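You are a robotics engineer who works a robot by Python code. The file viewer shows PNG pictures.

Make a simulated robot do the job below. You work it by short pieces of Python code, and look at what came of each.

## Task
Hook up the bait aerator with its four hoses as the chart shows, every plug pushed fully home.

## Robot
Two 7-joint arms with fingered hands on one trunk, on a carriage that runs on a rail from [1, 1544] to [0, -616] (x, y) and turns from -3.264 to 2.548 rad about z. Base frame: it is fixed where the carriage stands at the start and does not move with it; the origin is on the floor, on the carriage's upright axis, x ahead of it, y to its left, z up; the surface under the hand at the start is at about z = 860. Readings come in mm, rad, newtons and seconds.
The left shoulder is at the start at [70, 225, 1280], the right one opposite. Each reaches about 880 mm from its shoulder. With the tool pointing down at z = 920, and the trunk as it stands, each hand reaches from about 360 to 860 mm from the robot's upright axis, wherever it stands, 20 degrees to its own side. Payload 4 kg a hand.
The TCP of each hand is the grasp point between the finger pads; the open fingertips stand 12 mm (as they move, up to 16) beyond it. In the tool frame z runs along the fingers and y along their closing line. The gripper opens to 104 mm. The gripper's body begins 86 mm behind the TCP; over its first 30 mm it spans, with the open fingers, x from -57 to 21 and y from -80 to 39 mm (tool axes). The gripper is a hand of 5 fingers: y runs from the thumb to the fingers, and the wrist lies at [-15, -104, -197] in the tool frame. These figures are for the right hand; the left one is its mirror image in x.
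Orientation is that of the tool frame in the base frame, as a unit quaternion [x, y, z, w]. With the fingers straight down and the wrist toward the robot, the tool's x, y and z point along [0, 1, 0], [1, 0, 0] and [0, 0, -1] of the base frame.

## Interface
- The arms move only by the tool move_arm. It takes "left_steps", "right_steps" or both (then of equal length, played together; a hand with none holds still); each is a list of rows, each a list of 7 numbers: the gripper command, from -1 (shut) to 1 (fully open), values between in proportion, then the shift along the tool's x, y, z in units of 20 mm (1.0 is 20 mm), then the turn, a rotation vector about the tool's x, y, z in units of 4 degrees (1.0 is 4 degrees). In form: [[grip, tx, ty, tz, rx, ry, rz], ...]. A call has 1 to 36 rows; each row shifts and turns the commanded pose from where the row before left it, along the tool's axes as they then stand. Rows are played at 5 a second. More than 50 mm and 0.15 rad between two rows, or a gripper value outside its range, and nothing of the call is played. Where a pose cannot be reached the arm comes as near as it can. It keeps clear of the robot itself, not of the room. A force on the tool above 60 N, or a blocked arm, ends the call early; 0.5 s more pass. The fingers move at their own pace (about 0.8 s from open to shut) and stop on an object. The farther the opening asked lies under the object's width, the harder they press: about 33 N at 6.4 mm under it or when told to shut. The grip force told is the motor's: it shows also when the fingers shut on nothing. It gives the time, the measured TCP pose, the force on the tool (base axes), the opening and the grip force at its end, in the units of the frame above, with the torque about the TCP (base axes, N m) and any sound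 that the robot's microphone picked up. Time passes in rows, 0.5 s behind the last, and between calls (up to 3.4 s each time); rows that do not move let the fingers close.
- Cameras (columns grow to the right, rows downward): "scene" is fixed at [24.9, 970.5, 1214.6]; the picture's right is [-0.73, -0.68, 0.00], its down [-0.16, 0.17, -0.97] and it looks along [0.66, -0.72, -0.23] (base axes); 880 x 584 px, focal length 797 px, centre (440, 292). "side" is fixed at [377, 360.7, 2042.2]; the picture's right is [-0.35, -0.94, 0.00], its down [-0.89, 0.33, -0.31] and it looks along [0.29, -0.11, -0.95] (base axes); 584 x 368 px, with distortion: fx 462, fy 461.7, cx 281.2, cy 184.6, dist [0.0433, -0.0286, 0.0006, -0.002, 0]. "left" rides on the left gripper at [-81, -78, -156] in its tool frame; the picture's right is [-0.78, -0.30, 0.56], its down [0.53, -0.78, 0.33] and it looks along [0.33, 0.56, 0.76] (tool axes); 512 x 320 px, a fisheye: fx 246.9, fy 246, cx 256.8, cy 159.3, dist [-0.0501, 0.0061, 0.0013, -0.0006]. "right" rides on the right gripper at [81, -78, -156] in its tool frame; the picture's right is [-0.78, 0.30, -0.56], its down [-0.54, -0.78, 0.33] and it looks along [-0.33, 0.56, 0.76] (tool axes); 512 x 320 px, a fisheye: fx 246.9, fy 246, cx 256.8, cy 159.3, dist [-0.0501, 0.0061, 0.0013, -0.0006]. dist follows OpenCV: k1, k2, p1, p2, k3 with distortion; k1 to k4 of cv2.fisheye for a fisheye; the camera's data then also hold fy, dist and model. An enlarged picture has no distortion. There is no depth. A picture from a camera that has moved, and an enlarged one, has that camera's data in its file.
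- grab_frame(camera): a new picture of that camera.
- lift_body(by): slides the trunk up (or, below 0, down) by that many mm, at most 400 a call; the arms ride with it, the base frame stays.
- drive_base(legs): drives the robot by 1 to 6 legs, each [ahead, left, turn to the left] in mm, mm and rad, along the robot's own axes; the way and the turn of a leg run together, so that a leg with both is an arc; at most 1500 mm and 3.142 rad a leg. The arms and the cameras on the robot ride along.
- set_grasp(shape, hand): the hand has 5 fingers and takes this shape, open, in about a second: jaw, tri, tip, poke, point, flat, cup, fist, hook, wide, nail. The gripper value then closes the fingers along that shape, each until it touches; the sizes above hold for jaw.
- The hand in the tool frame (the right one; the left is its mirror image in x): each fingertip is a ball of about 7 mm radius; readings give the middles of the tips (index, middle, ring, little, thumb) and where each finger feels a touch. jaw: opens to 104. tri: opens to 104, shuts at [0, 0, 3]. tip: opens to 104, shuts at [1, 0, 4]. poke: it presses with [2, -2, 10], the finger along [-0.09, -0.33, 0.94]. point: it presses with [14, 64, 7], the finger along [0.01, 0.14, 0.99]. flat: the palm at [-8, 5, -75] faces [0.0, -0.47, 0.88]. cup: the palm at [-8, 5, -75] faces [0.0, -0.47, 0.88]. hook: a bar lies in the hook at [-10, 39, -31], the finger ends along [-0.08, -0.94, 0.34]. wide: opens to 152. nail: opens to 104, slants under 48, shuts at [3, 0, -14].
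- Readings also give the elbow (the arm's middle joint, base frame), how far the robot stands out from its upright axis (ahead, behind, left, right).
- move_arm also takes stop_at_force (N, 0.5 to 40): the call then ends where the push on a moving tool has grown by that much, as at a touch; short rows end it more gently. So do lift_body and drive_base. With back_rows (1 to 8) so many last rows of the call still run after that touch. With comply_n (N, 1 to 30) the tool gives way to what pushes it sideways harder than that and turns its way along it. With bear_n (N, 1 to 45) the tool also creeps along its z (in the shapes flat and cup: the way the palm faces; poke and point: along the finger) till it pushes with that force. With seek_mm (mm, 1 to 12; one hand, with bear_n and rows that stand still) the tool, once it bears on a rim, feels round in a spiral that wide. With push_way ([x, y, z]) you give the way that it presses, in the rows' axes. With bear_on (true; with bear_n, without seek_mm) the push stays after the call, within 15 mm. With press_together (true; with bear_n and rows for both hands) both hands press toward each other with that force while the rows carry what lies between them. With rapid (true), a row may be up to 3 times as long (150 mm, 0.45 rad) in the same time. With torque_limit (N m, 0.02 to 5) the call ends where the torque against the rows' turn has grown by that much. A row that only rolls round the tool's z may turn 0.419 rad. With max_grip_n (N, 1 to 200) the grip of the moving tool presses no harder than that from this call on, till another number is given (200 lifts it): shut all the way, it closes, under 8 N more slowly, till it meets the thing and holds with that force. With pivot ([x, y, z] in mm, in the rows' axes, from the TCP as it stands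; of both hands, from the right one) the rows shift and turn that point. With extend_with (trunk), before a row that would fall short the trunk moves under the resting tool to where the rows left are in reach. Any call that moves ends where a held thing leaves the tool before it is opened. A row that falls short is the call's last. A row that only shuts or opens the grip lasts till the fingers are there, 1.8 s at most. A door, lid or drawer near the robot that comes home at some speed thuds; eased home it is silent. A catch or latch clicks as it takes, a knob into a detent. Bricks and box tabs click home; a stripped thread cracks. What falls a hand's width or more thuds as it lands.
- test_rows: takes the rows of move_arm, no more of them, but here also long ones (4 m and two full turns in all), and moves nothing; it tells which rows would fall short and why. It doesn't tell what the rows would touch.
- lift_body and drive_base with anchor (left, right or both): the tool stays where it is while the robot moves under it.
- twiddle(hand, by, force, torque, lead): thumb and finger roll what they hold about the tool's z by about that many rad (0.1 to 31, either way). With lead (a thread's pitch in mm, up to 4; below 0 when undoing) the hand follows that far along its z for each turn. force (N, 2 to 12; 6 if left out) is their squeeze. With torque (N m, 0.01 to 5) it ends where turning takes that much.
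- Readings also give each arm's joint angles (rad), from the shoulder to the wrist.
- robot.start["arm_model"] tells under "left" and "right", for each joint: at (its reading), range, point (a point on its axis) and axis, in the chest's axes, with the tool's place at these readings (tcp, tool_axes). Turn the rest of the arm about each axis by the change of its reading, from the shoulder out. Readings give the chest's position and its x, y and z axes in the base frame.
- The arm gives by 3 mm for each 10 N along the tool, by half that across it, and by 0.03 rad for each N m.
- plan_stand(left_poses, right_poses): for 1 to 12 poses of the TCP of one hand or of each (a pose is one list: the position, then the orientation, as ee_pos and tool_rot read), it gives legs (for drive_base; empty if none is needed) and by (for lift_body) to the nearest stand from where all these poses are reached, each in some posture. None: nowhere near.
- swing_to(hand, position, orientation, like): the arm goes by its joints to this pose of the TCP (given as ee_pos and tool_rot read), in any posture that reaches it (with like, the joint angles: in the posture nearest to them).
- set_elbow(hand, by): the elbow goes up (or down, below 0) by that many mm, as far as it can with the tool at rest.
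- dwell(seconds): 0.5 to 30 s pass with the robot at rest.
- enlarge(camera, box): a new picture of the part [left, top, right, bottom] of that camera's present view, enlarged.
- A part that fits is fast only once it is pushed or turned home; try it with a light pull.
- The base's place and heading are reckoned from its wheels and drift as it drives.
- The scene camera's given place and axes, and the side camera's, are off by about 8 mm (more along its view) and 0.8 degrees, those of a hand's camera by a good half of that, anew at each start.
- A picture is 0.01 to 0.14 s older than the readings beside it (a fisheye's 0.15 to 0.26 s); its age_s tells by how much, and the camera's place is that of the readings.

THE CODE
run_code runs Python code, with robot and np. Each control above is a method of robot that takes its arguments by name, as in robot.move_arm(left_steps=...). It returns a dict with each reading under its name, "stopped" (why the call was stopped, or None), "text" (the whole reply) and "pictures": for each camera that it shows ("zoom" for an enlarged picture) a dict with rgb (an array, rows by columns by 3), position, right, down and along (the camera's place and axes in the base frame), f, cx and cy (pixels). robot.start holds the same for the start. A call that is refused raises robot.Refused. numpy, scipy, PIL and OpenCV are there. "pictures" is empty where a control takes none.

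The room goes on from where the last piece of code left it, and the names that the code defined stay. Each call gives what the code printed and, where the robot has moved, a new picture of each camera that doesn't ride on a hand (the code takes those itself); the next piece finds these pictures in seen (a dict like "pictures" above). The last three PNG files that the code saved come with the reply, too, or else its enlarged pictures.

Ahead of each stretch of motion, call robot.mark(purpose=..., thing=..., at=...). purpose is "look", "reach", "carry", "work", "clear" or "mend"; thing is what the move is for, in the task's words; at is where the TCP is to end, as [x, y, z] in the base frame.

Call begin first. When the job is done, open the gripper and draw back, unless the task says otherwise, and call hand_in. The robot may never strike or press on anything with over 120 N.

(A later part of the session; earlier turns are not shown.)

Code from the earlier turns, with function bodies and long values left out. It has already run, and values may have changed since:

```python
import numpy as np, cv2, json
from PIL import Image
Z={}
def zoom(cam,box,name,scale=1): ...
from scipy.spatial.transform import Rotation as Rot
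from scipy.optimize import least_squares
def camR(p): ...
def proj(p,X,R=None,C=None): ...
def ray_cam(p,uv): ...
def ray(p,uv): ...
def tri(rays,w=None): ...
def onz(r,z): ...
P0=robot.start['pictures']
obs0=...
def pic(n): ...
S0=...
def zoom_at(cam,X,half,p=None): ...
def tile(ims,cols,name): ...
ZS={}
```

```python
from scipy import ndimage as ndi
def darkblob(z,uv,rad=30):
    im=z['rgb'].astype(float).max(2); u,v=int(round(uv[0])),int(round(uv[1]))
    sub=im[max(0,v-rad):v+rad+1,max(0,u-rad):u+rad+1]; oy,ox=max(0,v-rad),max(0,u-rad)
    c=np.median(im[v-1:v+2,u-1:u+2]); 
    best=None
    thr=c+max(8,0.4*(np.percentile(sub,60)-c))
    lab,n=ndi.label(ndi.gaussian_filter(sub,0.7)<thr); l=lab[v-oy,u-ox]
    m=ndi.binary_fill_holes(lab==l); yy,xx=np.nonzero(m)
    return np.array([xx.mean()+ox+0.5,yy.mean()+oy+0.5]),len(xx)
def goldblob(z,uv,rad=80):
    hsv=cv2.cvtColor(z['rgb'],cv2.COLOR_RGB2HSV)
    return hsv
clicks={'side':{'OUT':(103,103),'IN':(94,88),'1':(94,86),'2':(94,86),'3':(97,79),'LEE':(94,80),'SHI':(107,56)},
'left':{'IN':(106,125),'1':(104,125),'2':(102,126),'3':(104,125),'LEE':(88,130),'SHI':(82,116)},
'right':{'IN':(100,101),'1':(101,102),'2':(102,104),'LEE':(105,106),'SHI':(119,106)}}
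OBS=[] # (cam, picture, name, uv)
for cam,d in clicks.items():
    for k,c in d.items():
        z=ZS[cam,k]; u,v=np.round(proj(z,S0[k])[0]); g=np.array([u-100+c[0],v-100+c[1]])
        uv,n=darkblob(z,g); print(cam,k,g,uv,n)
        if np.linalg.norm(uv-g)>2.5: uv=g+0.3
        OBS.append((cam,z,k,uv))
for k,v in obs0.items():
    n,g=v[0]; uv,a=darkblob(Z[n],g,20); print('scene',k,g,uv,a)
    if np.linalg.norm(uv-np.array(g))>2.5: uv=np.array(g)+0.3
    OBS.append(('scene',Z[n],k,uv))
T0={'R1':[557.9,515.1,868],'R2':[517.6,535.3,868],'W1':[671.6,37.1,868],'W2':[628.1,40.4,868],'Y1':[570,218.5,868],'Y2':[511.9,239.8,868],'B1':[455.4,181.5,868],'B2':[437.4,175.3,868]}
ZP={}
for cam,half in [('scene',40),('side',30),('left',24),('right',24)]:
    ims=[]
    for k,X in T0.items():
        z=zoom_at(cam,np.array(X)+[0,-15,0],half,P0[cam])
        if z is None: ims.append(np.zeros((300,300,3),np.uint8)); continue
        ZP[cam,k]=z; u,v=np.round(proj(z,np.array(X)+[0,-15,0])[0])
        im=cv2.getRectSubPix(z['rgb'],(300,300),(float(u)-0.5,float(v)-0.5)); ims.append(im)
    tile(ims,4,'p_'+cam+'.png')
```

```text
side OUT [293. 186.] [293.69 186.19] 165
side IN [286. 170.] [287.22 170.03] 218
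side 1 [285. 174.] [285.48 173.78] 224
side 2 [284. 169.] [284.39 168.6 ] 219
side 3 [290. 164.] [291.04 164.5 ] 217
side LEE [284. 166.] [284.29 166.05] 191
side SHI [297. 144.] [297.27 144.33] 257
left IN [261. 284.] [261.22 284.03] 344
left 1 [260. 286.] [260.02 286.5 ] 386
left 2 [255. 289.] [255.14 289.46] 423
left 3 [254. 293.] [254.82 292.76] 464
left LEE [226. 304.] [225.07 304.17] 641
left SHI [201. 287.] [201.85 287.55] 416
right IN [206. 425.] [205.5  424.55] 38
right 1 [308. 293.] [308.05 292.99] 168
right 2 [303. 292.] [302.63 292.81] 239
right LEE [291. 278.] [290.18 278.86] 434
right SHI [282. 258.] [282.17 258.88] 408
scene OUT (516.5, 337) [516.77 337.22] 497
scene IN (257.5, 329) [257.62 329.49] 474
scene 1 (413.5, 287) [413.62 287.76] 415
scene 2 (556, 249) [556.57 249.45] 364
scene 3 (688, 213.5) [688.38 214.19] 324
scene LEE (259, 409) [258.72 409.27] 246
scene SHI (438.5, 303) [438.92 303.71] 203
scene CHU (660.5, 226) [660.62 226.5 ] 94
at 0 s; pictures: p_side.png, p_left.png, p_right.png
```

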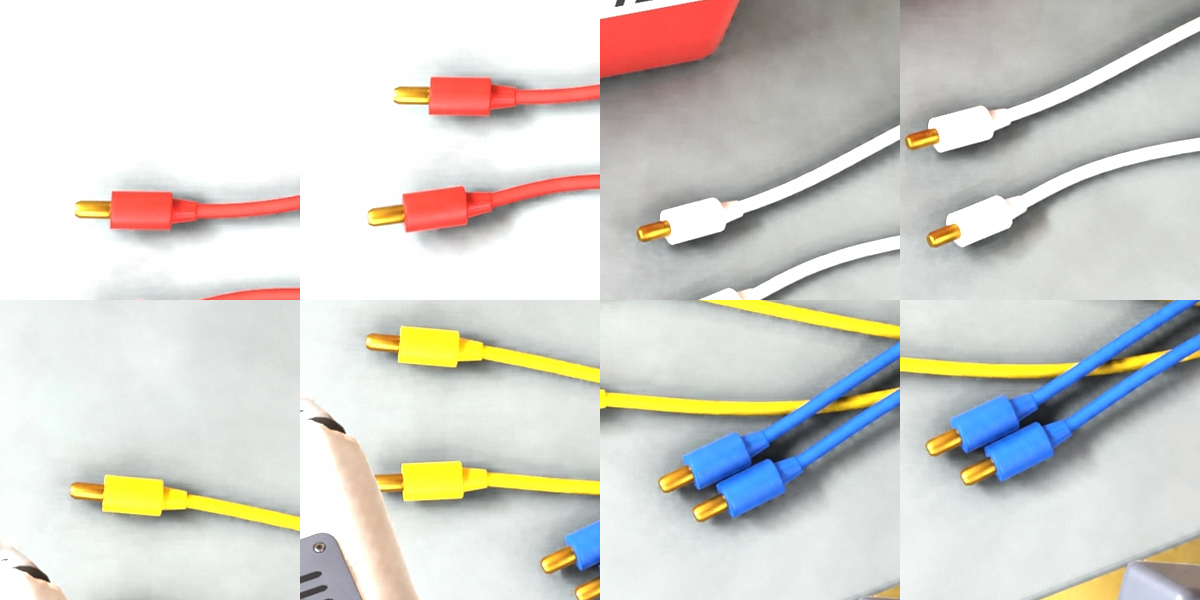

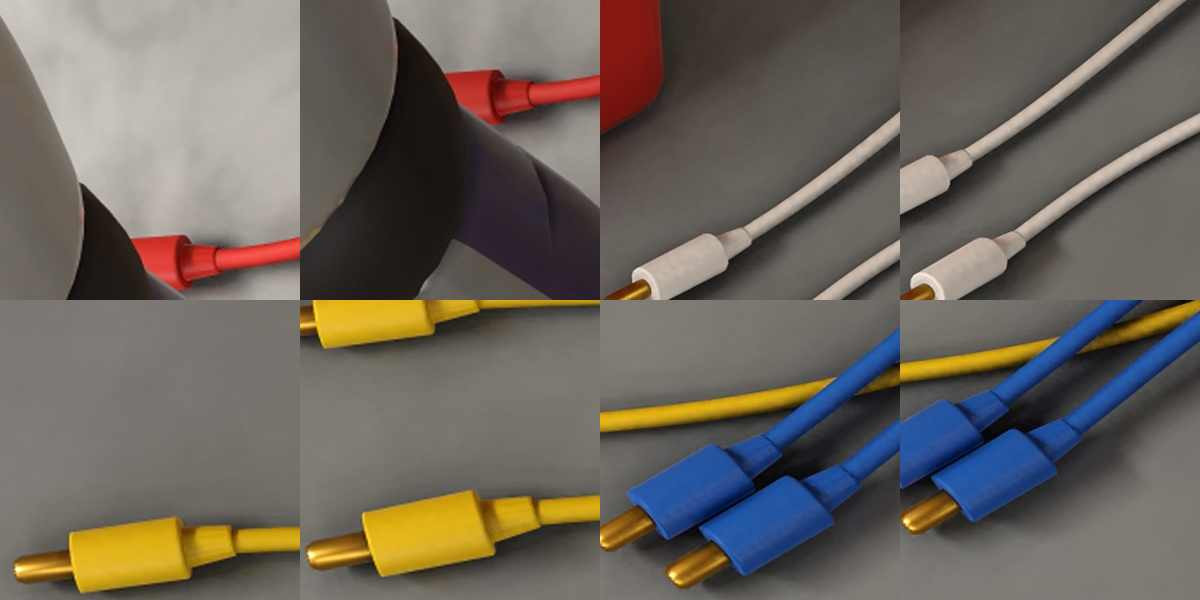

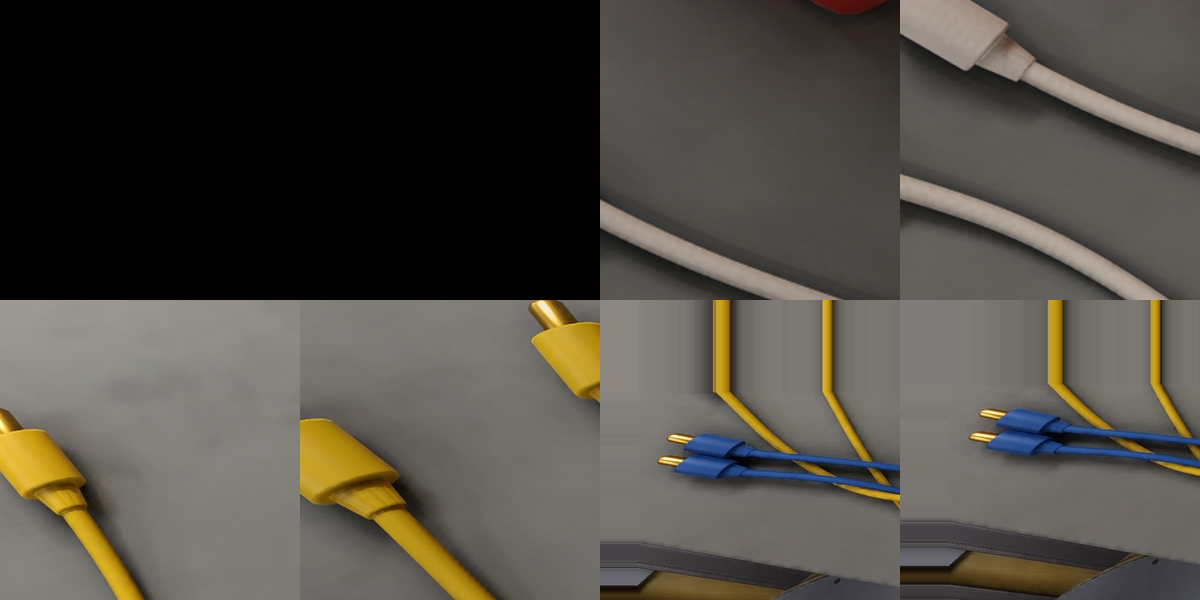

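```python
pc={'side':{'R1':[(75,209),(197,211)],'R2':[(68,217),(193,201)],'W1':[(39,234),(143,207)],'W2':[(29,240),(126,204)],'Y1':[(70,191),(187,200)],'Y2':[None,(188,180)],'B1':[(61,184),(166,137)],'B2':[(63,178),(169,127)]},
'left':{'R1':[None,(217,260)],'W1':[None,(147,235)],'W2':[None,(124,237)],'Y1':[(15,271),(233,241)],'Y2':[(8,256),(535-300,211)],'B1':[None,(173,145)],'B2':[(5,224),(176,132)]},
'right':{'W2':[None,None],'Y1':[None,(76,209)],'Y2':[None,(89,208)]}}
OBS=[o for o in OBS if o[2] in S0]
for cam,d in pc.items():
    for k,cs in d.items():
        z=ZP[cam,k]; u,v=np.round(proj(z,np.array(T0[k])+[0,-15,0])[0])
        for s,c in zip('tj',cs):
            if c is not None: OBS.append((cam,z,k+s,np.array([u-150+c[0]+.3,v-150+c[1]+.3])))
z=ZP['right','W2']; u,v=np.round(proj(z,np.array(T0['W2'])+[0,-15,0])[0]); OBS.append(('right',z,'W1j',np.array([u-150+126,v-150+69])))
for n,d in {'s_red':{'R1t':(146,257),'R1j':(453,241),'R2t':(226,392),'R2j':(526,372)},'s_plugs':{'W1t':(160,128),'W1j':(261,119),'W2t':(275,160),'W2j':(357,153),'Y1t':(74,365),'Y1j':(247,339),'Y2t':(218,447),'Y2j':(384,411),'B1t':(554,441),'B2t':(634,453)}}.items():
    for k,c in d.items(): OBS.append(('scene',Z[n],k,np.array(c)+.3))
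for k,c in {'Y1t':(204,51),'Y2t':(51,103),'B1t':(47,227),'B2t':(33,262),'W1t':(525,71),'W2t':(476,105)}.items(): OBS.append(('right',Z['r_cross'],k,np.array(c)/1.8+.2))
CAMS=['scene','side','left','right']
COR={c:np.zeros(6) for c in CAMS}  # correction in camera axes: rotvec(3), shift(3)
def corr(cam,p,c=None):
    c=COR[cam] if c is None else c; R=camR(p)
    return R@Rot.from_rotvec(c[:3]).as_matrix(), np.array(p['position'],float)+R@c[3:]
def cproj(cam,p,X,c=None):
    R,C=corr(cam,p,c); return proj(p,X,R,C)
def cray(cam,p,uv):
    R,C=corr(cam,p); return C,R@ray_cam(p,uv)
def BA(OBS,extra=None,verbose=True,X0={}):
    names=sorted({o[2] for o in OBS}); 
    init=[]
    for n in names:
        rs=[cray(o[0],o[1],o[3]) for o in OBS if o[2]==n]
        init.append(X0[n] if n in X0 else (tri(rs)[0] if len(rs)>1 else onz(rs[0],918)))
    x0=np.concatenate([COR[c] for c in CAMS]+init+[[918.,868.]])
    rc=[ray_cam(o[1],o[3]) for o in OBS]; Rn=[camR(o[1]) for o in OBS]
    def res(x,show=False):
        cs={c:x[6*i:6*i+6] for i,c in enumerate(CAMS)}; X={n:x[24+3*i:27+3*i] for i,n in enumerate(names)}; zs,zp=x[-2:]
        dR={c:Rot.from_rotvec(cs[c][:3]).as_matrix() for c in CAMS}
        r=[]
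        for o,d,R in zip(OBS,rc,Rn):
            C=o[1]['position']+R@cs[o[0]][3:]; dd=R@dR[o[0]]@d; v=X[o[2]]-C; e=v-dd*(v@dd)
            s=o[4] if len(o)>4 else (0.25 if o[2] in S0 else 0.6)
            r.append(e/s)
            if show and np.linalg.norm(e)>1.5*s: print('res',o[0],o[2],e)
        for c in CAMS:
            k=1 if c in('scene','side') else 0.55
            r.append(cs[c][:3]/(np.radians(0.8)*k/1.4)); r.append(cs[c][3:]/(np.array([5,5,9])*k))
        for n in names:
            if n in('IN','1','2','3'): r.append([(X[n][2]-zs)/0.15])
            if n in('OUT','LEE','SHI','CHU'): r.append([(X[n][2]-zs)/3])
            if n[-1]=='j' : r.append([(X[n][2]-zp)/2.5])
        r.append([(zp-868)/4])
        if extra: r+=extra(X,cs)
        return np.concatenate(r)
    s=least_squares(res,x0,loss='soft_l1',f_scale=2,x_scale='jac'); x=s.x; res(x,verbose)
    cs={c:x[6*i:6*i+6] for i,c in enumerate(CAMS)}; X={n:x[24+3*i:27+3*i] for i,n in enumerate(names)}
    return cs,X,s
cs,X,s=BA(OBS)
for c in CAMS: print(c,np.degrees(cs[c][:3]),cs[c][3:])
for n in X: print(n,X[n])
print(s.x[-2:],s.cost)
COR.update(cs)
def tool(st,h): return np.array(st[h+'_ee_pos'],float),Rot.from_quat(st[h+'_tool_rot']).as_matrix()
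def tips(st,h):
    p,R=tool(st,h); return p+np.array(st[h+'_fingertips'])@R.T
z=robot.enlarge(camera='scene',box=[490,10,720,160])['pictures']['zoom']; im=z['rgb'].copy()
for h in('left','right'):
    for t in tips(robot.start,h):
        u,v=cproj('scene',z,t)[0]; r=7*z['f']/np.linalg.norm(t-z['position']); cv2.circle(im,(int(u),int(v)),int(r),(0,255,0),1)
Image.fromarray(im).save('a.png')
ims=[]
for h in('left','right'):
    p=P0[h]; im=cv2.resize(p['rgb'],None,fx=2,fy=2,interpolation=cv2.INTER_CUBIC)
    for t in tips(robot.start,h):
        u,v=cproj(h,p,t)[0]*2; r=14*p['f']/np.linalg.norm(t-p['position']); cv2.circle(im,(int(u),int(v)),int(r),(0,255,0),1)
    ims.append(im[150:620,300:750])
tile(ims,2,'b.png');
```

```text
res right Y2j [-1.42 -0.35 -0.04]
res right W1j [-0.62 -0.9  -0.26]
scene [-0.42  0.03 -0.56] [-4.94  4.56 16.62]
side [-0.36 -0.14 -0.25] [ 3.06  0.45 -0.14]
left [ 0.14 -0.02  0.18] [ 0.4   1.12 -5.48]
right [ 0.02  0.23 -0.68] [ 0.25 -1.28 -2.2 ]
1 [796.97 356.16 910.94]
2 [797.33 296.07 910.91]
3 [797.59 236.03 910.91]
B1j [450.83 159.82 867.78]
B1t [447.43 208.16 870.71]
B2j [435.7  150.69 867.2 ]
B2t [431.76 199.   869.46]
CHU [ 799.39 -332.84  910.93]
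IN [796.71 416.31 910.96]
LEE [719.8   97.1  910.97]
OUT [795.84 576.52 911.19]
R1j [519.25 491.11 867.71]
R1t [535.75 535.69 875.53]
R2j [483.87 511.64 867.6 ]
R2t [493.86 558.11 878.86]
SHI [ 777.64 -105.79  910.81]
W1j [641.69  38.75 867.28]
W1t [643.88  86.06 874.13]
W2j [602.53  47.21 867.27]
W2t [599.59  94.51 876.66]
Y1j [537.92 198.81 868.63]
Y1t [558.09 242.69 868.54]
Y2j [488.15 216.35 868.92]
Y2t [502.54 262.04 869.16]
[910.93 867.81] 21.79623115322617
at 0 s; pictures: a.png, b.png
```

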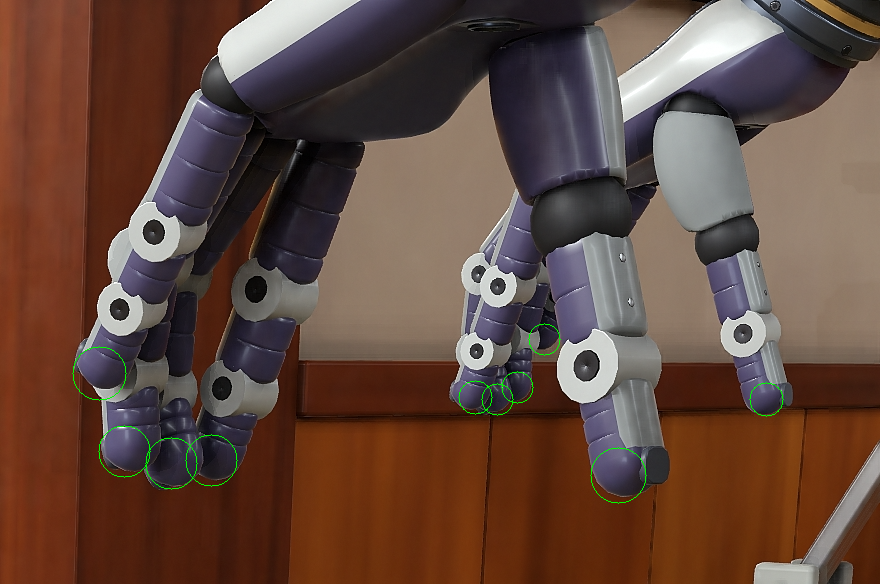

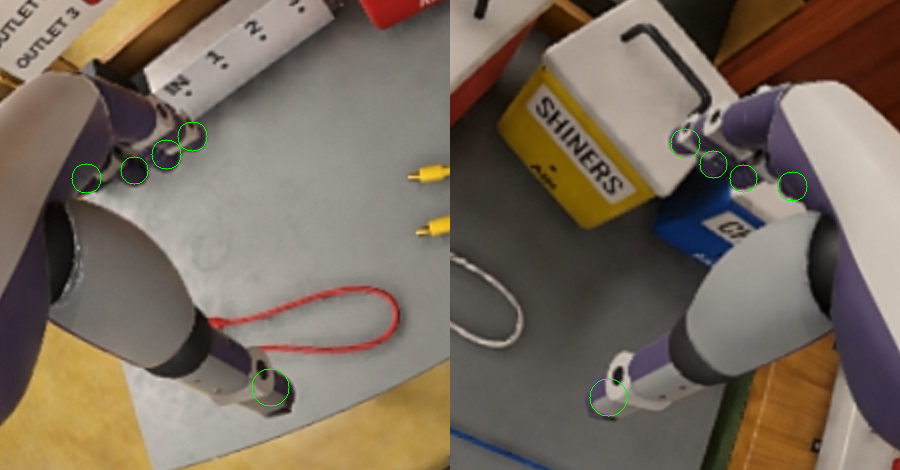

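```python
zf=z
KN={}
tl,tr=tips(robot.start,'left'),tips(robot.start,'right')
for n,c,Xk in [('fLth',(617,472),tl[4]),('fLri',(125,447),tl[2]),('fLin',(215,456),tl[0]),('fLli',(102,365),tl[3]),('fRth',(766,398),tr[4]),('fRin',(473,395),tr[0]),('fRri',(517,386),tr[2])]:
    OBS.append(('scene',zf,n+'_',np.array(c)+.3,0.6)); KN[n+'_']=Xk
def extra(X,cs): return [(X[n]-KN[n])/0.8 for n in KN]
cs,X,s=BA(OBS,extra,X0=KN); COR.update(cs)
for c in CAMS: print(c,np.degrees(cs[c][:3]),cs[c][3:])
for n in X: print(n,X[n])
SOCK={k:X[k].copy() for k in S0}
zoom('scene',[380,170,550,360],'s_lee'); zoom('scene',[520,170,650,320],'s_shi'); zoom('side',[270,0,530,190],'d_tanks',1.7);
```

```text
res right Y2j [-1.42 -0.35 -0.04]
res right W1j [-0.63 -0.9  -0.26]
scene [-0.39  0.1  -0.58] [-6.14  6.13 16.1 ]
side [-0.36 -0.11 -0.2 ] [ 2.5   0.41 -0.19]
left [0.16 0.03 0.21] [ 0.57  1.42 -4.93]
right [-0.02  0.25 -0.66] [ 0.12 -0.87 -1.58]
1 [797.44 355.92 909.57]
2 [797.75 295.76 909.55]
3 [797.97 235.64 909.55]
B1j [450.7  159.64 866.53]
B1t [447.35 208.05 869.41]
B2j [435.54 150.5  865.95]
B2t [431.65 198.89 868.15]
CHU [ 800.33 -335.91  909.56]
IN [797.22 416.14 909.57]
LEE [719.93  96.62 909.75]
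OUT [796.54 576.54 909.65]
R1j [519.52 491.3  866.24]
R1t [536.09 535.91 874.01]
R2j [484.11 511.87 866.11]
R2t [494.17 558.4  877.33]
SHI [ 777.6  -106.51  909.74]
W1j [641.67  38.26 866.07]
W1t [643.92  85.63 872.9 ]
W2j [602.47  46.76 866.05]
W2t [599.58  94.12 875.42]
Y1j [537.94 198.6  867.32]
Y1t [558.18 242.52 867.2 ]
Y2j [488.13 216.2  867.61]
Y2t [502.58 261.95 867.81]
fLin_ [ 503.19  309.08 1178.22]
fLli_ [ 502.51  358.34 1200.52]
fLri_ [ 505.68  343.56 1181.  ]
fLth_ [ 386.21  315.42 1178.56]
fRin_ [ 673.56 -102.59 1188.5 ]
fRri_ [ 674.4  -136.36 1191.84]
fRth_ [ 556.3  -109.35 1189.66]
s_lee (584, 880, 3) {'position': array([  24.9,  970.5, 1214.6]), 'right': array([-0.73, -0.68,  0.  ]), 'down': array([-0.16,  0.17, -0.97]), 'along': array([ 0.66, -0.72, -0.23]), 'f': 2449.9, 'cx': 363.2, 'cy': 375.0, 'age_s': 0.077}
s_shi (584, 880, 3) {'position': array([  24.9,  970.5, 1214.6]), 'right': array([-0.73, -0.68,  0.  ]), 'down': array([-0.16,  0.17, -0.97]), 'along': array([ 0.66, -0.72, -0.23]), 'f': 3103.2, 'cx': -124.5, 'cy': 475.0, 'age_s': 0.077}
d_tanks (372, 584, 3) {'position': array([ 377. ,  360.7, 2042.2]), 'right': array([-0.35, -0.94,  0.  ]), 'down': array([-0.89,  0.33, -0.31]), 'along': array([ 0.29, -0.11, -0.95]), 'f': 909.5, 'cx': 59.7, 'cy': 361.5, 'age_s': 0.05}
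at 0 s; pictures: s_lee.png, s_shi.png, d_tanks.png
```

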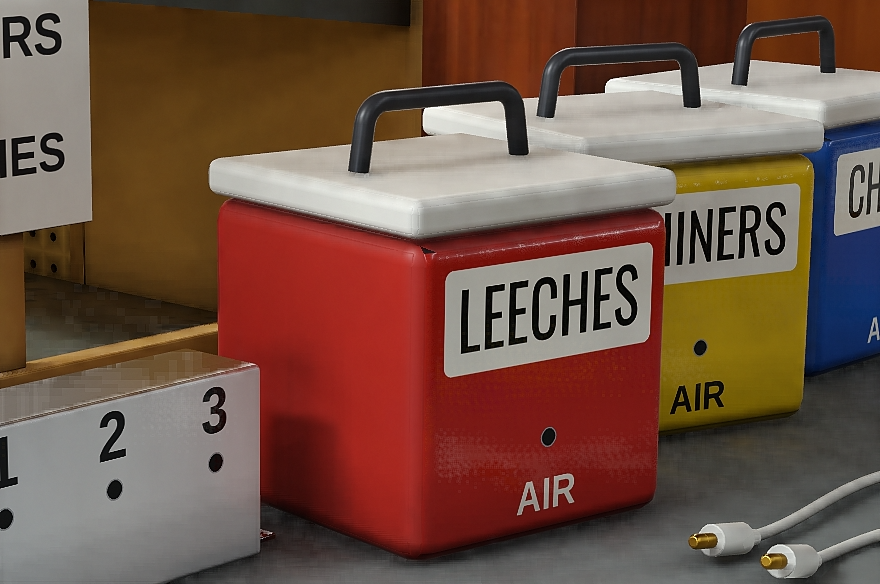

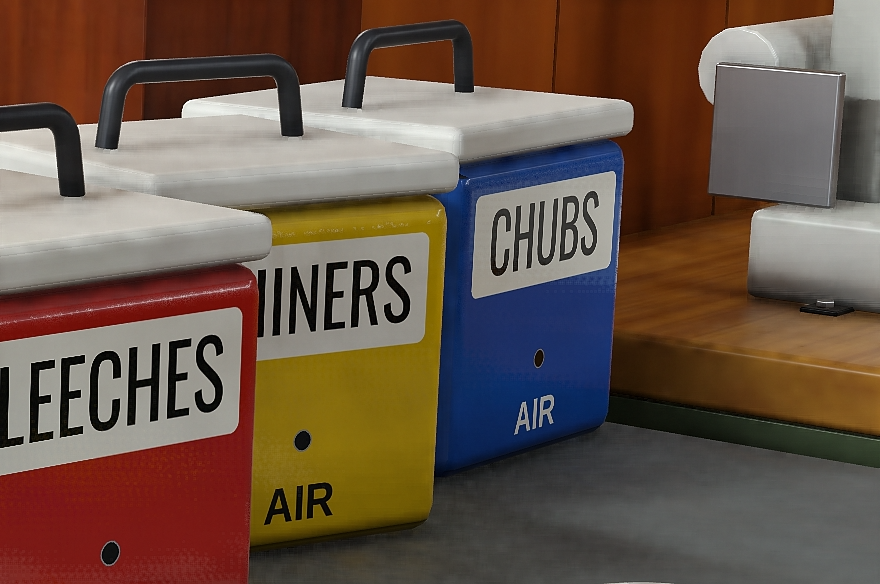

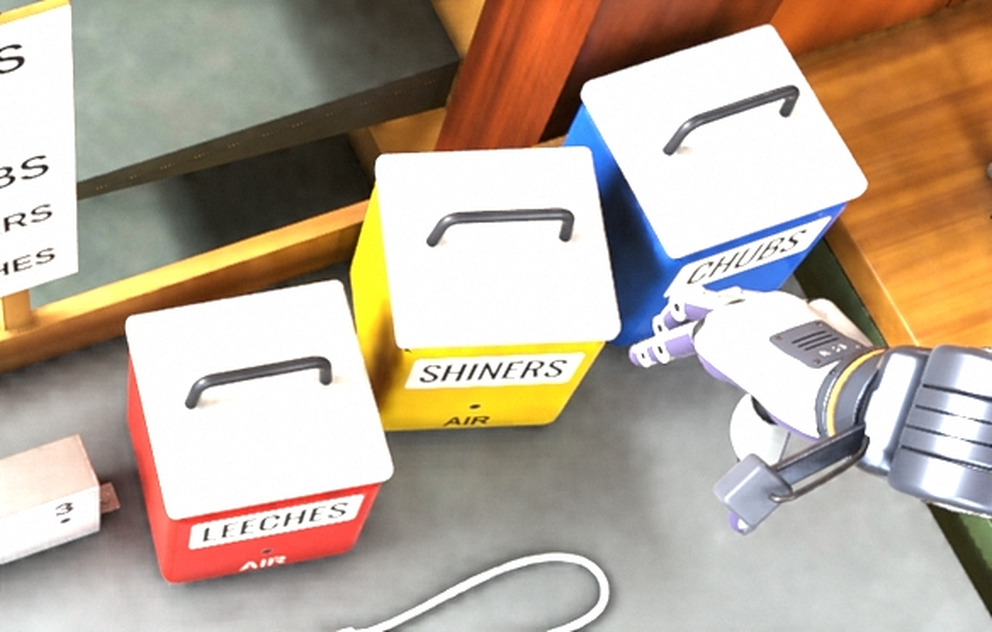

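```python
def T2(a,ua,b,ub): 
    return tri([cray(a[0],Z[a[1]],ua),cray(b[0],Z[b[1]],ub)])
dt=('side','d_tanks')
H={}
for k,sn,a1,a2,b1,b2 in [('LEE','s_lee',(358,171),(518,152),(190,405),(326,381)),('SHI','s_shi',(107,147),(293,134),(432,242),(566,237)),('CHU','s_shi',(352,106),(464,91),(669,150),(786,113))]:
    A,e1=T2(('scene',sn),a1,dt,np.array(b1)/1.7); B,e2=T2(('scene',sn),a2,dt,np.array(b2)/1.7)
    d=A-B; print(k,A,B,np.array(e1+e2),'normal yaw',np.degrees(np.arctan2(d[1],d[0]))-90, 'centre',(A+B)/2); H[k]=(A+B)/2
print('handle top',T2(('scene','s_lee'),(440,85),dt,np.array((258,367))/1.7))
zl=np.mean([h[2] for h in H.values()])
for k,cs_ in {'LEE':[(124,316),(340,278),(396,478),(168,520)],'SHI':[(374,154),(592,145),(622,339),(397,346)],'CHU':[(579,84),(773,23),(869,194),(671,259)]}.items():
    Q=np.array([onz(cray('side',Z['d_tanks'],np.array(c)/1.7),zl-3) for c in cs_]); print(k,Q.mean(0)); print(Q)
    print('yaws',[round(float(np.degrees(np.arctan2(*(Q[i]-Q[j])[1::-1])))+o,1) for i,j,o in[(0,1,-90),(3,2,-90),(0,3,0),(1,2,0)]],[round(np.linalg.norm(Q[i]-Q[(i+1)%4])) for i in range(4)])
# pump ribs
for a,b in [((305,181),(596,121)),((176,124),(460,72))]:
    A=onz(cray('scene',Z['s_pump'],a),958);B=onz(cray('scene',Z['s_pump'],b),958); d=A-B; print('pump',A,B,np.degrees(np.arctan2(d[1],d[0]))-90)
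print(T2(('scene','s_pump'),(305,181),('side','d_socks'),np.array((86,361))/1.6),T2(('scene','s_pump'),(596,121),('side','d_socks'),np.array((200,323))/1.6))
print('manifold top',T2(('scene','s_man'),(744,88),('side','d_socks'),np.array((611,217))/1.6))
# hoses
def poly(cam,n,pts,sc,z=863): 
    Q=np.array([onz(cray(cam,pic(n),np.array(p)/sc),z) for p in pts]); return Q,np.linalg.norm(np.diff(Q,axis=0),axis=1).sum()
HB=poly('side','d_cross',[(207,390),(300,330),(400,270),(500,223),(600,178),(700,142),(790,122),(840,125),(875,145),(890,175),(880,210),(840,245),(780,273),(700,286),(600,291),(500,297),(430,306),(370,325),(300,360),(228,407)],1.6)
HY=poly('side','d_cross',[(107,287),(200,307),(300,327),(400,339),(480,343),(550,335),(595,315),(612,285),(600,255),(560,241),(510,250),(450,283),(400,318),(340,350),(280,365),(200,372),(110,366)],1.6)
HW=poly('side','side',[(361,191),(380,181),(400,171),(418,167),(429,171),(432,179),(427,186),(412,191),(395,194),(378,198),(364,204)],1)
HR=poly('scene','scene',[(402,476),(440,465),(490,448),(530,440),(565,441),(582,450),(575,459),(545,467),(500,475),(450,487),(413,497)],1)
for n,h in zip('BYWR',(HB,HY,HW,HR)): print(n,round(h[1])); print(h[0][:,:2].round().astype(int).tolist())
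print('table',[onz(cray('scene',P0['scene'],c),859) for c in[(864,319),(449,583),(8,412),(165,583),(630,279)]])
```

```text
LEE [ 807.19  134.43 1028.53] [ 791.43   35.6  1029.02] [0.1 0.1 0.5 0.5] normal yaw -9.060583013086529 centre [ 799.31   85.02 1028.77]
SHI [ 869.71  -83.16 1028.33] [ 839.57 -178.65 1028.38] [0.25 0.25 0.05 0.05] normal yaw -17.519713193692738 centre [ 854.64 -130.91 1028.36]
CHU [ 880.73 -284.6  1028.66] [ 880.36 -383.83 1028.13] [0.36 0.36 0.11 0.11] normal yaw -0.20908247695852822 centre [ 880.54 -334.22 1028.4 ]
handle top (array([ 801.12,   86.59, 1065.48]), [np.float64(1.4521070961975202), np.float64(1.452107096197718)])
LEE [ 798.71   85.61 1025.51]
[[ 892.1   153.57 1025.51]
 [ 866.81   -7.9  1025.51]
 [ 705.17   16.64 1025.51]
 [ 730.75  180.11 1025.51]]
yaws [-8.9, -8.9, -9.3, -8.6] [163, 163, 165, 164]
SHI [ 853.4  -128.57 1025.51]
[[ 956.48  -73.48 1025.51]
 [ 906.76 -233.13 1025.51]
 [ 749.61 -182.31 1025.51]
 [ 800.76  -25.37 1025.51]]
yaws [-17.3, -18.1, -17.2, -17.9] [167, 165, 165, 163]
CHU [ 878.08 -329.82 1025.51]
[[ 960.05 -247.46 1025.51]
 [ 959.11 -415.04 1025.51]
 [ 796.03 -411.12 1025.51]
 [ 797.11 -245.67 1025.51]]
yaws [-0.3, -0.4, -0.6, -1.4] [168, 163, 165, 163]
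pump [833.58 617.58 958.  ] [831.61 527.58 958.  ] -1.2563630044343341
pump [918.13 618.26 958.  ] [915.01 528.38 958.  ] -1.9869768983060965
(array([825.52, 620.75, 960.32]), [np.float64(0.3557906793871035), np.float64(0.3557906793870904)]) (array([825.09, 531.36, 960.12]), [np.float64(0.1734574723162822), np.float64(0.17345747231634936)])
manifold top (array([803.65, 204.91, 948.03]), [np.float64(1.2154016041048492), np.float64(1.21540160410491)])
B 1058
[[452, 160], [467, 86], [482, 5], [488, -73], [493, -152], [492, -229], [484, -295], [470, -327], [448, -343], [426, -342], [406, -324], [394, -286], [391, -238], [401, -182], [422, -117], [441, -51], [452, -4], [454, 40], [449, 94], [436, 152]]
Y 743
[[539, 198], [505, 144], [469, 85], [439, 25], [418, -25], [406, -72], [408, -106], [423, -126], [444, -128], [462, -106], [468, -71], [462, -23], [451, 19], [446, 66], [450, 108], [464, 160], [489, 216]]
W 430
[[640, 37], [649, -22], [656, -84], [650, -135], [630, -158], [606, -155], [593, -134], [594, -91], [602, -45], [607, 2], [604, 43]]
R 414
[[525, 486], [515, 444], [505, 381], [488, 337], [460, 314], [435, 320], [429, 343], [440, 377], [461, 421], [478, 471], [489, 507]]
table [array([ 383.48, -443.81,  859.  ]), array([384.13, 576.15, 859.  ]), array([959.54, 676.58, 859.  ]), array([534.39, 719.45, 859.  ]), array([ 812.55, -436.34,  859.  ])]
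at 0 s; pictures: none, as the robot has not moved
```

```python
SOCK['CHU']=np.array([799.8,-334.5,909.7]); YAW={'OUT':-0.3,'IN':-0.2,'1':-0.2,'2':-0.2,'3':-0.2,'LEE':-9.0,'SHI':-17.6,'CHU':-0.3}
PL={k:(X[k+'t'].copy(),X[k+'j'].copy()) for k in T0}
AM=robot.start['arm_model']
def rod(a,t):
    K=np.array([[0,-a[2],a[1]],[a[2],0,-a[0]],[-a[1],a[0],0]]); return np.eye(3)+np.sin(t)*K+(1-np.cos(t))*K@K
ARM={}
for h in AM:
    m=AM[h]; ax=np.array(m['axis']); ax/=np.linalg.norm(ax,axis=1)[:,None]
    ARM[h]=dict(at=np.array(m['at']),rng=np.array(m['range']),pt=np.array(m['point']),ax=ax,tcp=np.array(m['tcp']),R=np.array(m['tool_axes']).T)
def fk(h,q):
    m=ARM[h]; R=np.eye(3); t=np.zeros(3); P=[];A=[]
    for i in range(7):
        P.append(R@m['pt'][i]+t); A.append(R@m['ax'][i])
        Ri=rod(m['ax'][i],q[i]-m['at'][i]); t=t+R@(m['pt'][i]-Ri@m['pt'][i]); R=R@Ri
    return R@m['tcp']+t,R@m['R'],np.array(P),np.array(A)
def Rz(a): return rod([0,0,1.],a)
def ik(h,p,R,q0,it=60):
    m=ARM[h]; q=np.array(q0,float); lo,hi=m['rng'].T; mid=(lo+hi)/2; half=(hi-lo)/2
    for k in range(it):
        pp,RR,P,A=fk(h,q); e=np.concatenate([(p-pp)/300,Rot.from_matrix(R@RR.T).as_rotvec()])
        J=np.concatenate([np.cross(A,pp-P).T/300,A.T]); Jp=J.T@np.linalg.inv(J@J.T+1e-3*np.eye(6))
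        g=-((q-mid)/half)**3*0.15*(k<it-10)
        dq=Jp@e+(np.eye(7)-Jp@J)@g; n=np.abs(dq).max(); dq*=min(1,0.3/(n+1e-9)); q=np.clip(q+dq,lo,hi)
    pp,RR,P,A=fk(h,q); err=np.linalg.norm(p-pp)+300*np.linalg.norm(Rot.from_matrix(R@RR.T).as_rotvec())
    return q,err,np.minimum(q-lo,hi-q),P
def to_chest(p,R,yb,th,zc): 
    Q=Rz(th); return Q.T@(p-np.array([0,yb,zc])),Q.T@R
def handR(h,yaw,a,roll=0):
    # plug heading yaw (deg), hand leaned back by a (deg), rolled about the plug axis by roll (deg)
    y,a,r=np.radians([yaw,a,roll]); d=np.array([np.cos(y),np.sin(y),0]); up=np.array([0,0,1.])
    z=d*np.sin(a)-up*np.cos(a); x=d*np.cos(a)+up*np.sin(a)
    if h=='left': x=-x
    R=np.stack([x,np.cross(z,x),z],1); return rod(d,r)@R
def dirv(yaw): return np.array([np.cos(np.radians(yaw)),np.sin(np.radians(yaw)),0])
poses={}
for k,(t,j) in PL.items():
    d=(t-j)/np.linalg.norm(t-j); yaw=np.degrees(np.arctan2(d[1],d[0])); print(k,'len',np.linalg.norm(t-j).round(1),'yaw',yaw.round(1),'pitch',np.degrees(np.arcsin(d[2])).round(1),j+d*22)
    poses[k]=(j+d*20,handR('right',yaw,25))
for k in SOCK: poses[k]=(SOCK[k]-dirv(YAW[k])*14,handR('right',YAW[k],20))
def wrist(h,p,R): return p+R@np.array([-15 if h=='right' else 15,-104,-197])
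for th in(0,20,35,50):
  print('heading',th)
  for k,(p,R) in poses.items():
    s=''
    for yb in range(-500,801,100):
        pc_,Rc=to_chest(p,R,yb,np.radians(th),1280)
        w=wrist('right',pc_,Rc); dist=np.linalg.norm(w-[70,-225,0])
        if dist>680: s+='   . '; continue
        q,err,mg,P=ik('right',pc_,Rc,ARM['right']['at'],40)
        s+=(' %4.2f'%mg.min() if err<3 else '   x ')
    print('%4s'%k,s)
print('     ',''.join('%5d'%y for y in range(-500,801,100)))
```

```text
R1 len 48.2 yaw 69.6 pitch 9.3 [527.08 511.65 869.78]
R2 len 48.9 yaw 77.8 pitch 13.3 [488.64 532.8  871.16]
W1 len 47.9 yaw 87.3 pitch 8.2 [642.7   60.01 869.2 ]
W2 len 48.4 yaw 93.5 pitch 11.2 [601.16  68.31 870.31]
Y1 len 48.4 yaw 65.3 pitch -0.1 [547.15 218.58 867.27]
Y2 len 48.0 yaw 72.5 pitch 0.2 [494.76 237.18 867.7 ]
B1 len 48.6 yaw 94.0 pitch 3.4 [449.18 181.55 867.83]
B2 len 48.6 yaw 94.6 pitch 2.6 [433.78 172.41 866.95]
heading 0
  R1    .    .    .    .    .    .    .    x  0.20 0.12   x    x    x  0.15
  R2    .    .    .    .    .    .    .    x  0.20 0.06   x    x  0.00 0.17
  W1    .    .    .    x  0.36 0.29 0.34 0.51 0.73 0.11   x    x    .    . 
  W2    .    .    .  0.09 0.30 0.26 0.34 0.53 0.62 0.00   x    x    .    . 
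  Y1    .    .    .    .    x  0.13 0.18 0.03   x    x  0.10 0.34 0.80   x 
  Y2    .    .    .    .    x  0.14 0.11   x    x    x  0.07 0.30 0.56   x 
  B1    .    .    .    x  0.14 0.01   x    x  0.11 0.33 0.57   x    x    x 
  B2    .    .    .    x  0.11   x    x    x  0.10 0.32 0.47   x    x    x 
 OUT    .    .    .    .    .    .    .    .    .    .    .    .    .    x 
  IN    .    .    .    .    .    .    .    .    .    .    .    x  0.09 0.09
   1    .    .    .    .    .    .    .    .    .    .    .    x  0.18   x 
   2    .    .    .    .    .    .    .    .    .    .    x  0.13   x    . 
   3    .    .    .    .    .    .    .    .    .    .    x  0.09   x    . 
 LEE    .    .    .    .    .    .    .  0.26 0.47 0.54 0.63 0.62 0.33   . 
 SHI    .    .    .    .    .    .    .    x    x    .    .    .    .    . 
 CHU    .    .    .    .    x  0.09   x    .    .    .    .    .    .    . 
heading 20
  R1    .    .    .    .    .    .    x  0.31 0.21 0.03   x    x    x    x 
  R2    .    .    .    .    .    .    x  0.29 0.16   x    x    x    x    x 
  W1    .    .  0.19 0.27 0.15 0.12 0.19 0.33 0.62   x    x    x    .    . 
  W2    .    .  0.27 0.21 0.11 0.10 0.18 0.32 0.61   x    x    x    .    . 
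  Y1    .    .    .    x  0.25 0.27 0.09   x    x    x    x    x  0.25 0.70
  Y2    .    .    .    x  0.23 0.22 0.04   x    x    x    x  0.03 0.44 0.83
  B1    .    .    x  0.23 0.07   x    x    x    x    x  0.22 0.75 0.67   x 
  B2    .    .    x  0.20 0.05   x    x    x    x    x  0.27 0.74 0.69   x 
 OUT    .    .    .    .    .    .    .    .    .    .    .  0.48 0.52 0.57
  IN    .    .    .    .    .    .    .    .    .    x  0.51 0.55 0.59 0.55
   1    .    .    .    .    .    .    .    .    .  0.51 0.53 0.59 0.56 0.57
   2    .    .    .    .    .    .    .    .  0.29 0.52 0.56 0.58 0.56 0.63
   3    .    .    .    .    .    .    .    x  0.51 0.54 0.60 0.56 0.59 0.44
 LEE    .    .    .    .    .    x  0.31 0.34 0.37 0.44 0.52 0.53 0.62   x 
 SHI    .    .    .    .    .  0.38 0.42 0.49 0.60 0.65   x    .    .    . 
 CHU    .    .  0.50 0.53 0.59 0.57 0.57 0.58   .    .    .    .    .    . 
heading 35
  R1    .    .    .    .    .    x  0.35 0.31 0.13   x    x    x    x  0.10
  R2    .    .    .    .    .    x  0.33 0.27 0.09   x    x    x    x  0.09
  W1    .  0.09 0.30 0.14 0.05 0.03 0.01   x  0.09 0.82 0.73 0.52   .    . 
  W2    .  0.30 0.24 0.09 0.02 0.00   x    x  0.16 0.78 0.80 0.68   .    . 
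  Y1    .    .    .  0.29 0.37 0.20 0.00   x    x    x  0.05 0.19 0.21 0.21
  Y2    .    .    .  0.27 0.33 0.16   x    x    x    x  0.06 0.16 0.18   x 
  B1    .    .  0.27 0.17 0.01   x    x    x    x  0.03 0.18 0.35 0.43 0.47
  B2    .    x  0.29 0.15 0.00   x    x    x    x  0.04 0.17 0.28 0.42 0.35
 OUT    .    .    .    .    .    .    .    .    .    .  0.42 0.42 0.45 0.52
  IN    .    .    .    .    .    .    .    .  0.21 0.41 0.43 0.49 0.54 0.57
   1    .    .    .    .    .    .    .    .  0.42 0.42 0.46 0.55 0.55 0.63
   2    .    .    .    .    .    .    .  0.43 0.42 0.44 0.51 0.54 0.58 0.72
   3    .    .    .    .    .    .    x  0.42 0.43 0.47 0.54 0.56 0.65 0.66
 LEE    .    .    .    .    x  0.26 0.26 0.27 0.32 0.47 0.60 0.70 0.90 0.09
 SHI    .    .    .    x  0.29 0.31 0.36 0.46 0.62 0.75 0.34   .    .    . 
 CHU    .  0.42 0.42 0.46 0.54 0.55 0.62 0.78   x    .    .    .    .    . 
heading 50
  R1    .    .    .    .    .  0.41 0.40 0.23 0.03   x    x    x    x    x 
  R2    .    .    .    .    .  0.39 0.35 0.19 0.00   x    x    x    x    x 
  W1    .  0.37 0.17 0.06   x    x    x  0.11 0.22 0.32 0.23   x    .    . 
  W2    x  0.31 0.13 0.01   x    x    x  0.12 0.22 0.27   x    x    .    . 
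  Y1    .    .  0.33 0.45 0.29 0.09   x    x    x    x    x    x    x    x 
  Y2    .    .  0.32 0.41 0.26 0.06   x    x    x    x    x    x    x    x 
  B1    .  0.31 0.26 0.09   x    x    x    x    x    x    x    x    x    . 
  B2    .  0.34 0.25 0.08   x    x    x    x    x    x    x    x    x    . 
 OUT    .    .    .    .    .    .    .    .    .  0.37 0.35 0.37 0.46 0.65
  IN    .    .    .    .    .    .    .    x  0.36 0.36 0.42 0.57 0.70 0.82
   1    .    .    .    .    .    .    .  0.37 0.36 0.38 0.50 0.67 0.77 0.84
   2    .    .    .    .    .    .  0.39 0.36 0.37 0.44 0.61 0.72 0.85 0.85
   3    .    .    .    .    .    x  0.36 0.36 0.40 0.53 0.68 0.79 0.85 0.61
 LEE    .    .    .    .  0.22 0.22 0.21 0.28 0.49 0.76 0.72 0.73 0.26   x 
 SHI    .    .    x  0.25 0.26 0.30 0.43 0.65 0.89 0.90 0.15   .    .    . 
 CHU  0.37 0.36 0.38 0.48 0.66 0.76 0.85 0.75   .    .    .    .    .    . 
       -500 -400 -300 -200 -100    0  100  200  300  400  500  600  700  800
at 0 s; pictures: none, as the robot has not moved
```

```python
def family(h,p,R,n=14,seed=0):
    rs=np.random.RandomState(seed); m=ARM[h]; out=[]
    for i in range(n):
        q0=m['at'] if i==0 else m['rng'][:,0]+rs.rand(7)*(m['rng'][:,1]-m['rng'][:,0])
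        q,err,mg,P=ik(h,p,R,q0,70)
        if err<2 and not any(np.abs(q-o[0]).max()<0.35 for o in out): out.append((q,mg,P[3]))
    return sorted(out,key=lambda o:-o[1].min())
for k,yb,th,zc in [('W2',0,0,1280),('W2',300,20,1280),('OUT',600,20,1280),('B1',100,20,1280),('B1',300,20,1280),('CHU',0,20,1280),('Y1',400,20,1280),('R1',500,20,1280)]:
    p,R=to_chest(*poses[k],yb,np.radians(th),zc); print(k,yb,th,'wrist',wrist('right',p,R))
    for q,mg,e in family('right',p,R)[:4]: print('    ',q,mg.min().round(2),mg.argmin(),e)
```

```text
W2 0 0 wrist [ 503.38  -36.67 -237.87]
     [ 0.86  0.29 -1.26  1.41  0.48 -0.86  1.28] 0.69 1 [ 325.94 -302.88 -210.66]
     [ 0.61  0.15 -0.85  1.41  0.35 -0.99  0.94] 0.55 1 [ 274.7  -259.79 -269.88]
     [ 1.09  0.32 -1.6   1.41 -2.6   0.75 -1.58] 0.27 4 [ 361.04 -311.89 -153.92]
W2 300 20 wrist [ 357.87 -488.53 -237.87]
     [ 0.26  1.42 -0.88  1.74  0.97 -0.26  1.05] 0.77 3 [  99.45 -558.79  -60.58]
     [-0.05  0.39  0.49  1.74  0.82 -1.23  0.03] 0.77 5 [  72.23 -361.93 -311.76]
     [ 0.03  1.38 -0.6   1.74 -2.11  0.31 -2.21] 0.76 4 [  88.8  -556.35  -76.2 ]
     [ 0.38  1.43 -1.02  1.74 -2.21  0.24 -2.04] 0.65 4 [ 103.49 -559.35  -55.09]
OUT 600 20 wrist [ 687.02 -163.81 -190.36]
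     [ 1.35  0.14 -1.91  0.51 -2.04  1.48 -0.57] 0.48 3 [ 399.87 -253.27  -79.58]
     [ 1.18  0.14 -1.19  0.51  0.42 -1.61  2.44] 0.4 5 [ 386.64 -252.61 -122.18]
     [ 1.03 -0.16  0.27  0.51 -1.04 -1.5   2.1 ] 0.24 1 [ 368.38 -174.49 -156.1 ]
     [ 1.08 -0.26  0.7   0.51  1.69  1.39 -1.07] 0.14 1 [ 370.33 -150.57 -142.18]
B1 100 20 wrist [ 322.72 -143.25 -240.08]
     [-0.02  0.37 -0.56  2.12 -0.02 -1.2   1.13] 0.39 3 [  80.01 -336.94 -321.43]
     [-0.18  0.01 -0.28  2.12 -0.07 -1.18  0.69] 0.39 3 [  27.64 -223.56 -337.87]
B1 300 20 wrist [ 254.31 -331.19 -240.08]
     [-0.01  1.36 -0.84  2.25 -0.03 -0.68  1.94] 0.26 3 [  82.09 -554.2   -86.21]
     [-0.5   0.41  0.18  2.25  0.53 -1.    0.54] 0.26 3 [ -62.49 -363.74 -281.33]
     [-0.39  0.01  0.38  2.25  0.54 -1.23  0.12] 0.26 3 [ -40.98 -235.19 -321.76]
     [-0.52  0.95 -0.11  2.25 -2.81  0.75 -1.93] 0.05 4 [ -13.15 -499.53 -183.5 ]
CHU 0 20 wrist [ 583.7  -457.21 -190.31]
     [ 1.32  0.89 -1.76  1.03 -2.26  1.3  -0.7 ] 0.61 4 [ 290.79 -476.86  -61.4 ]
     [ 0.97  0.86 -1.07  1.03  0.51 -1.46  2.26] 0.55 5 [ 269.78 -470.21 -126.13]
     [ 0.82  0.08  0.73  1.03 -1.02 -1.23  1.43] 0.48 1 [ 327.55 -266.03 -218.94]
     [ 0.87  0.03  0.87  1.03  2.01  1.16 -1.75] 0.43 1 [ 338.68 -250.77 -207.6 ]
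Y1 400 20 wrist [ 308.65 -354.61 -240.52]
     [-0.05  1.25 -0.61  2.1   0.11 -0.94  2.08] 0.41 3 [  80.46 -544.21 -118.1 ]
     [-0.26  0.2   0.31  2.1   0.2  -1.14  0.77] 0.41 3 [   4.27 -298.55 -325.92]
R1 500 20 wrist [ 356.03 -177.24 -238.33]
     [-0.05  0.23 -0.32  2.06 -0.21 -1.29  1.25] 0.45 3 [  73.32 -296.02 -333.01]
at 0 s; pictures: none, as the robot has not moved
```

```python
ST=dict(robot.start)
LOG=[]
def upd(r,show=True,h=None):
    global ST
    ST={**ST,**r}; LOG.append({k:v for k,v in r.items() if k!='pictures'})
    if show:
        print('t',r.get('time_s'),'stopped',r.get('stopped'),'base',r.get('robot x, y, heading'),'chest z',r.get('chest position',[0,0,0])[2])
        for hh in ([h] if h else ['left','right']):
            print(' ',hh,r.get(hh+'_ee_pos'),r.get(hh+'_tool_rot'),'F',r.get(hh+'_ft_force'),'T',r.get(hh+'_torque'),'w',r.get(hh+'_grip_width'),'gf',r.get(hh+'_grip_force'),'q',r.get(hh+'_joint angles'))
        ex={k:v for k,v in r.items() if k not in robot.start and k!='pictures'}
        if ex: print('  extra',ex)
    return r
def leg_to(yb,th):
    x0,y0,t0=ST['robot x, y, heading']; dth=np.radians(th)-t0
    d=np.array([0.3+yb*0.0005-x0,yb-y0,0]); k=1 if abs(dth)<1e-4 else (dth/2)/np.sin(dth/2)
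    v=Rz(t0+dth/2).T@d*k
    return [float(v[0]),float(v[1]),float(dth)]
robot.mark(purpose='reach',thing='white hose plug',at=[601,66,868])
r=upd(robot.set_grasp(shape='tip',hand='right'),h='right'); print(r['right_fingertips'])
zoom('scene',[590,0,740,130],'h_tip')
p=robot.grab_frame(camera='right')['pictures']['right']; Image.fromarray(p['rgb']).resize((1024,640),Image.LANCZOS).save('r.png')
for yb,th in[(500,25),(520,25),(550,22),(500,30)]:
  for k in('W2','OUT'):
    p,R=to_chest(*poses[k],yb,np.radians(th),1280); q,err,mg,P=ik('right',p,R,[0.6,0.6,-0.9,1.4,0.6,-1,1.6]); print(yb,th,k,q,round(err,1),mg.min().round(2),mg.argmin())
```

```text
t 0.9 stopped None base [1.3, -1.5, -0.003] chest z 1280.4
  right [615.3, -108.8, 1192.1] [0.707, 0.707, 0.0, 0.0] F [0.1, 0.7, 0.3] T [0.01, 0.01, 0.02] w 103.0 gf 0.0 q [1.611, 0.574, -1.297, 1.702, -2.075, 1.559, -2.082]
[[1.4, 57.8, 3.3], [-8.9, -3.7, -42.3], [-24.3, -7.8, -49.9], [-36.9, -8.3, -56.6], [-0.5, -59.0, 2.1]]
h_tip (584, 880, 3) {'position': array([  24.9,  970.5, 1214.6]), 'right': array([-0.73, -0.68,  0.  ]), 'down': array([-0.16,  0.17, -0.97]), 'along': array([ 0.66, -0.72, -0.23]), 'f': 3580.6, 'cx': -570.8, 'cy': 1311.8, 'age_s': 0.044}
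500 25 W2 [-0.1   1.66 -0.97  1.28  0.55  0.52  1.68] 0.0 0.9 1
500 25 OUT [ 1.13 -0.02 -0.68  0.39 -0.09 -1.64  2.4 ] 23.0 0.35 3
520 25 W2 [-0.1   1.65 -0.98  1.2   0.51  0.58  1.71] 0.0 0.92 1
520 25 OUT [ 1.19 -0.05 -0.65  0.23 -0.11 -1.55  2.39] 6.3 0.19 3
550 22 W2 [ 0.06  1.56 -0.99  1.07  0.18  0.63  1.93] 0.0 1.0 1
550 22 OUT [ 1.23 -0.09 -0.67  0.12 -0.1  -1.47  2.37] 2.2 0.09 3
500 30 W2 [ 0.07  1.71 -1.32  1.27  0.82  0.62  1.5 ] 0.0 0.86 1
500 30 OUT [ 1.13  0.04 -0.53  0.34 -0.2  -1.62  2.39] 0.0 0.31 3
at 1 s; pictures: scene, side, h_tip.png, r.png
```

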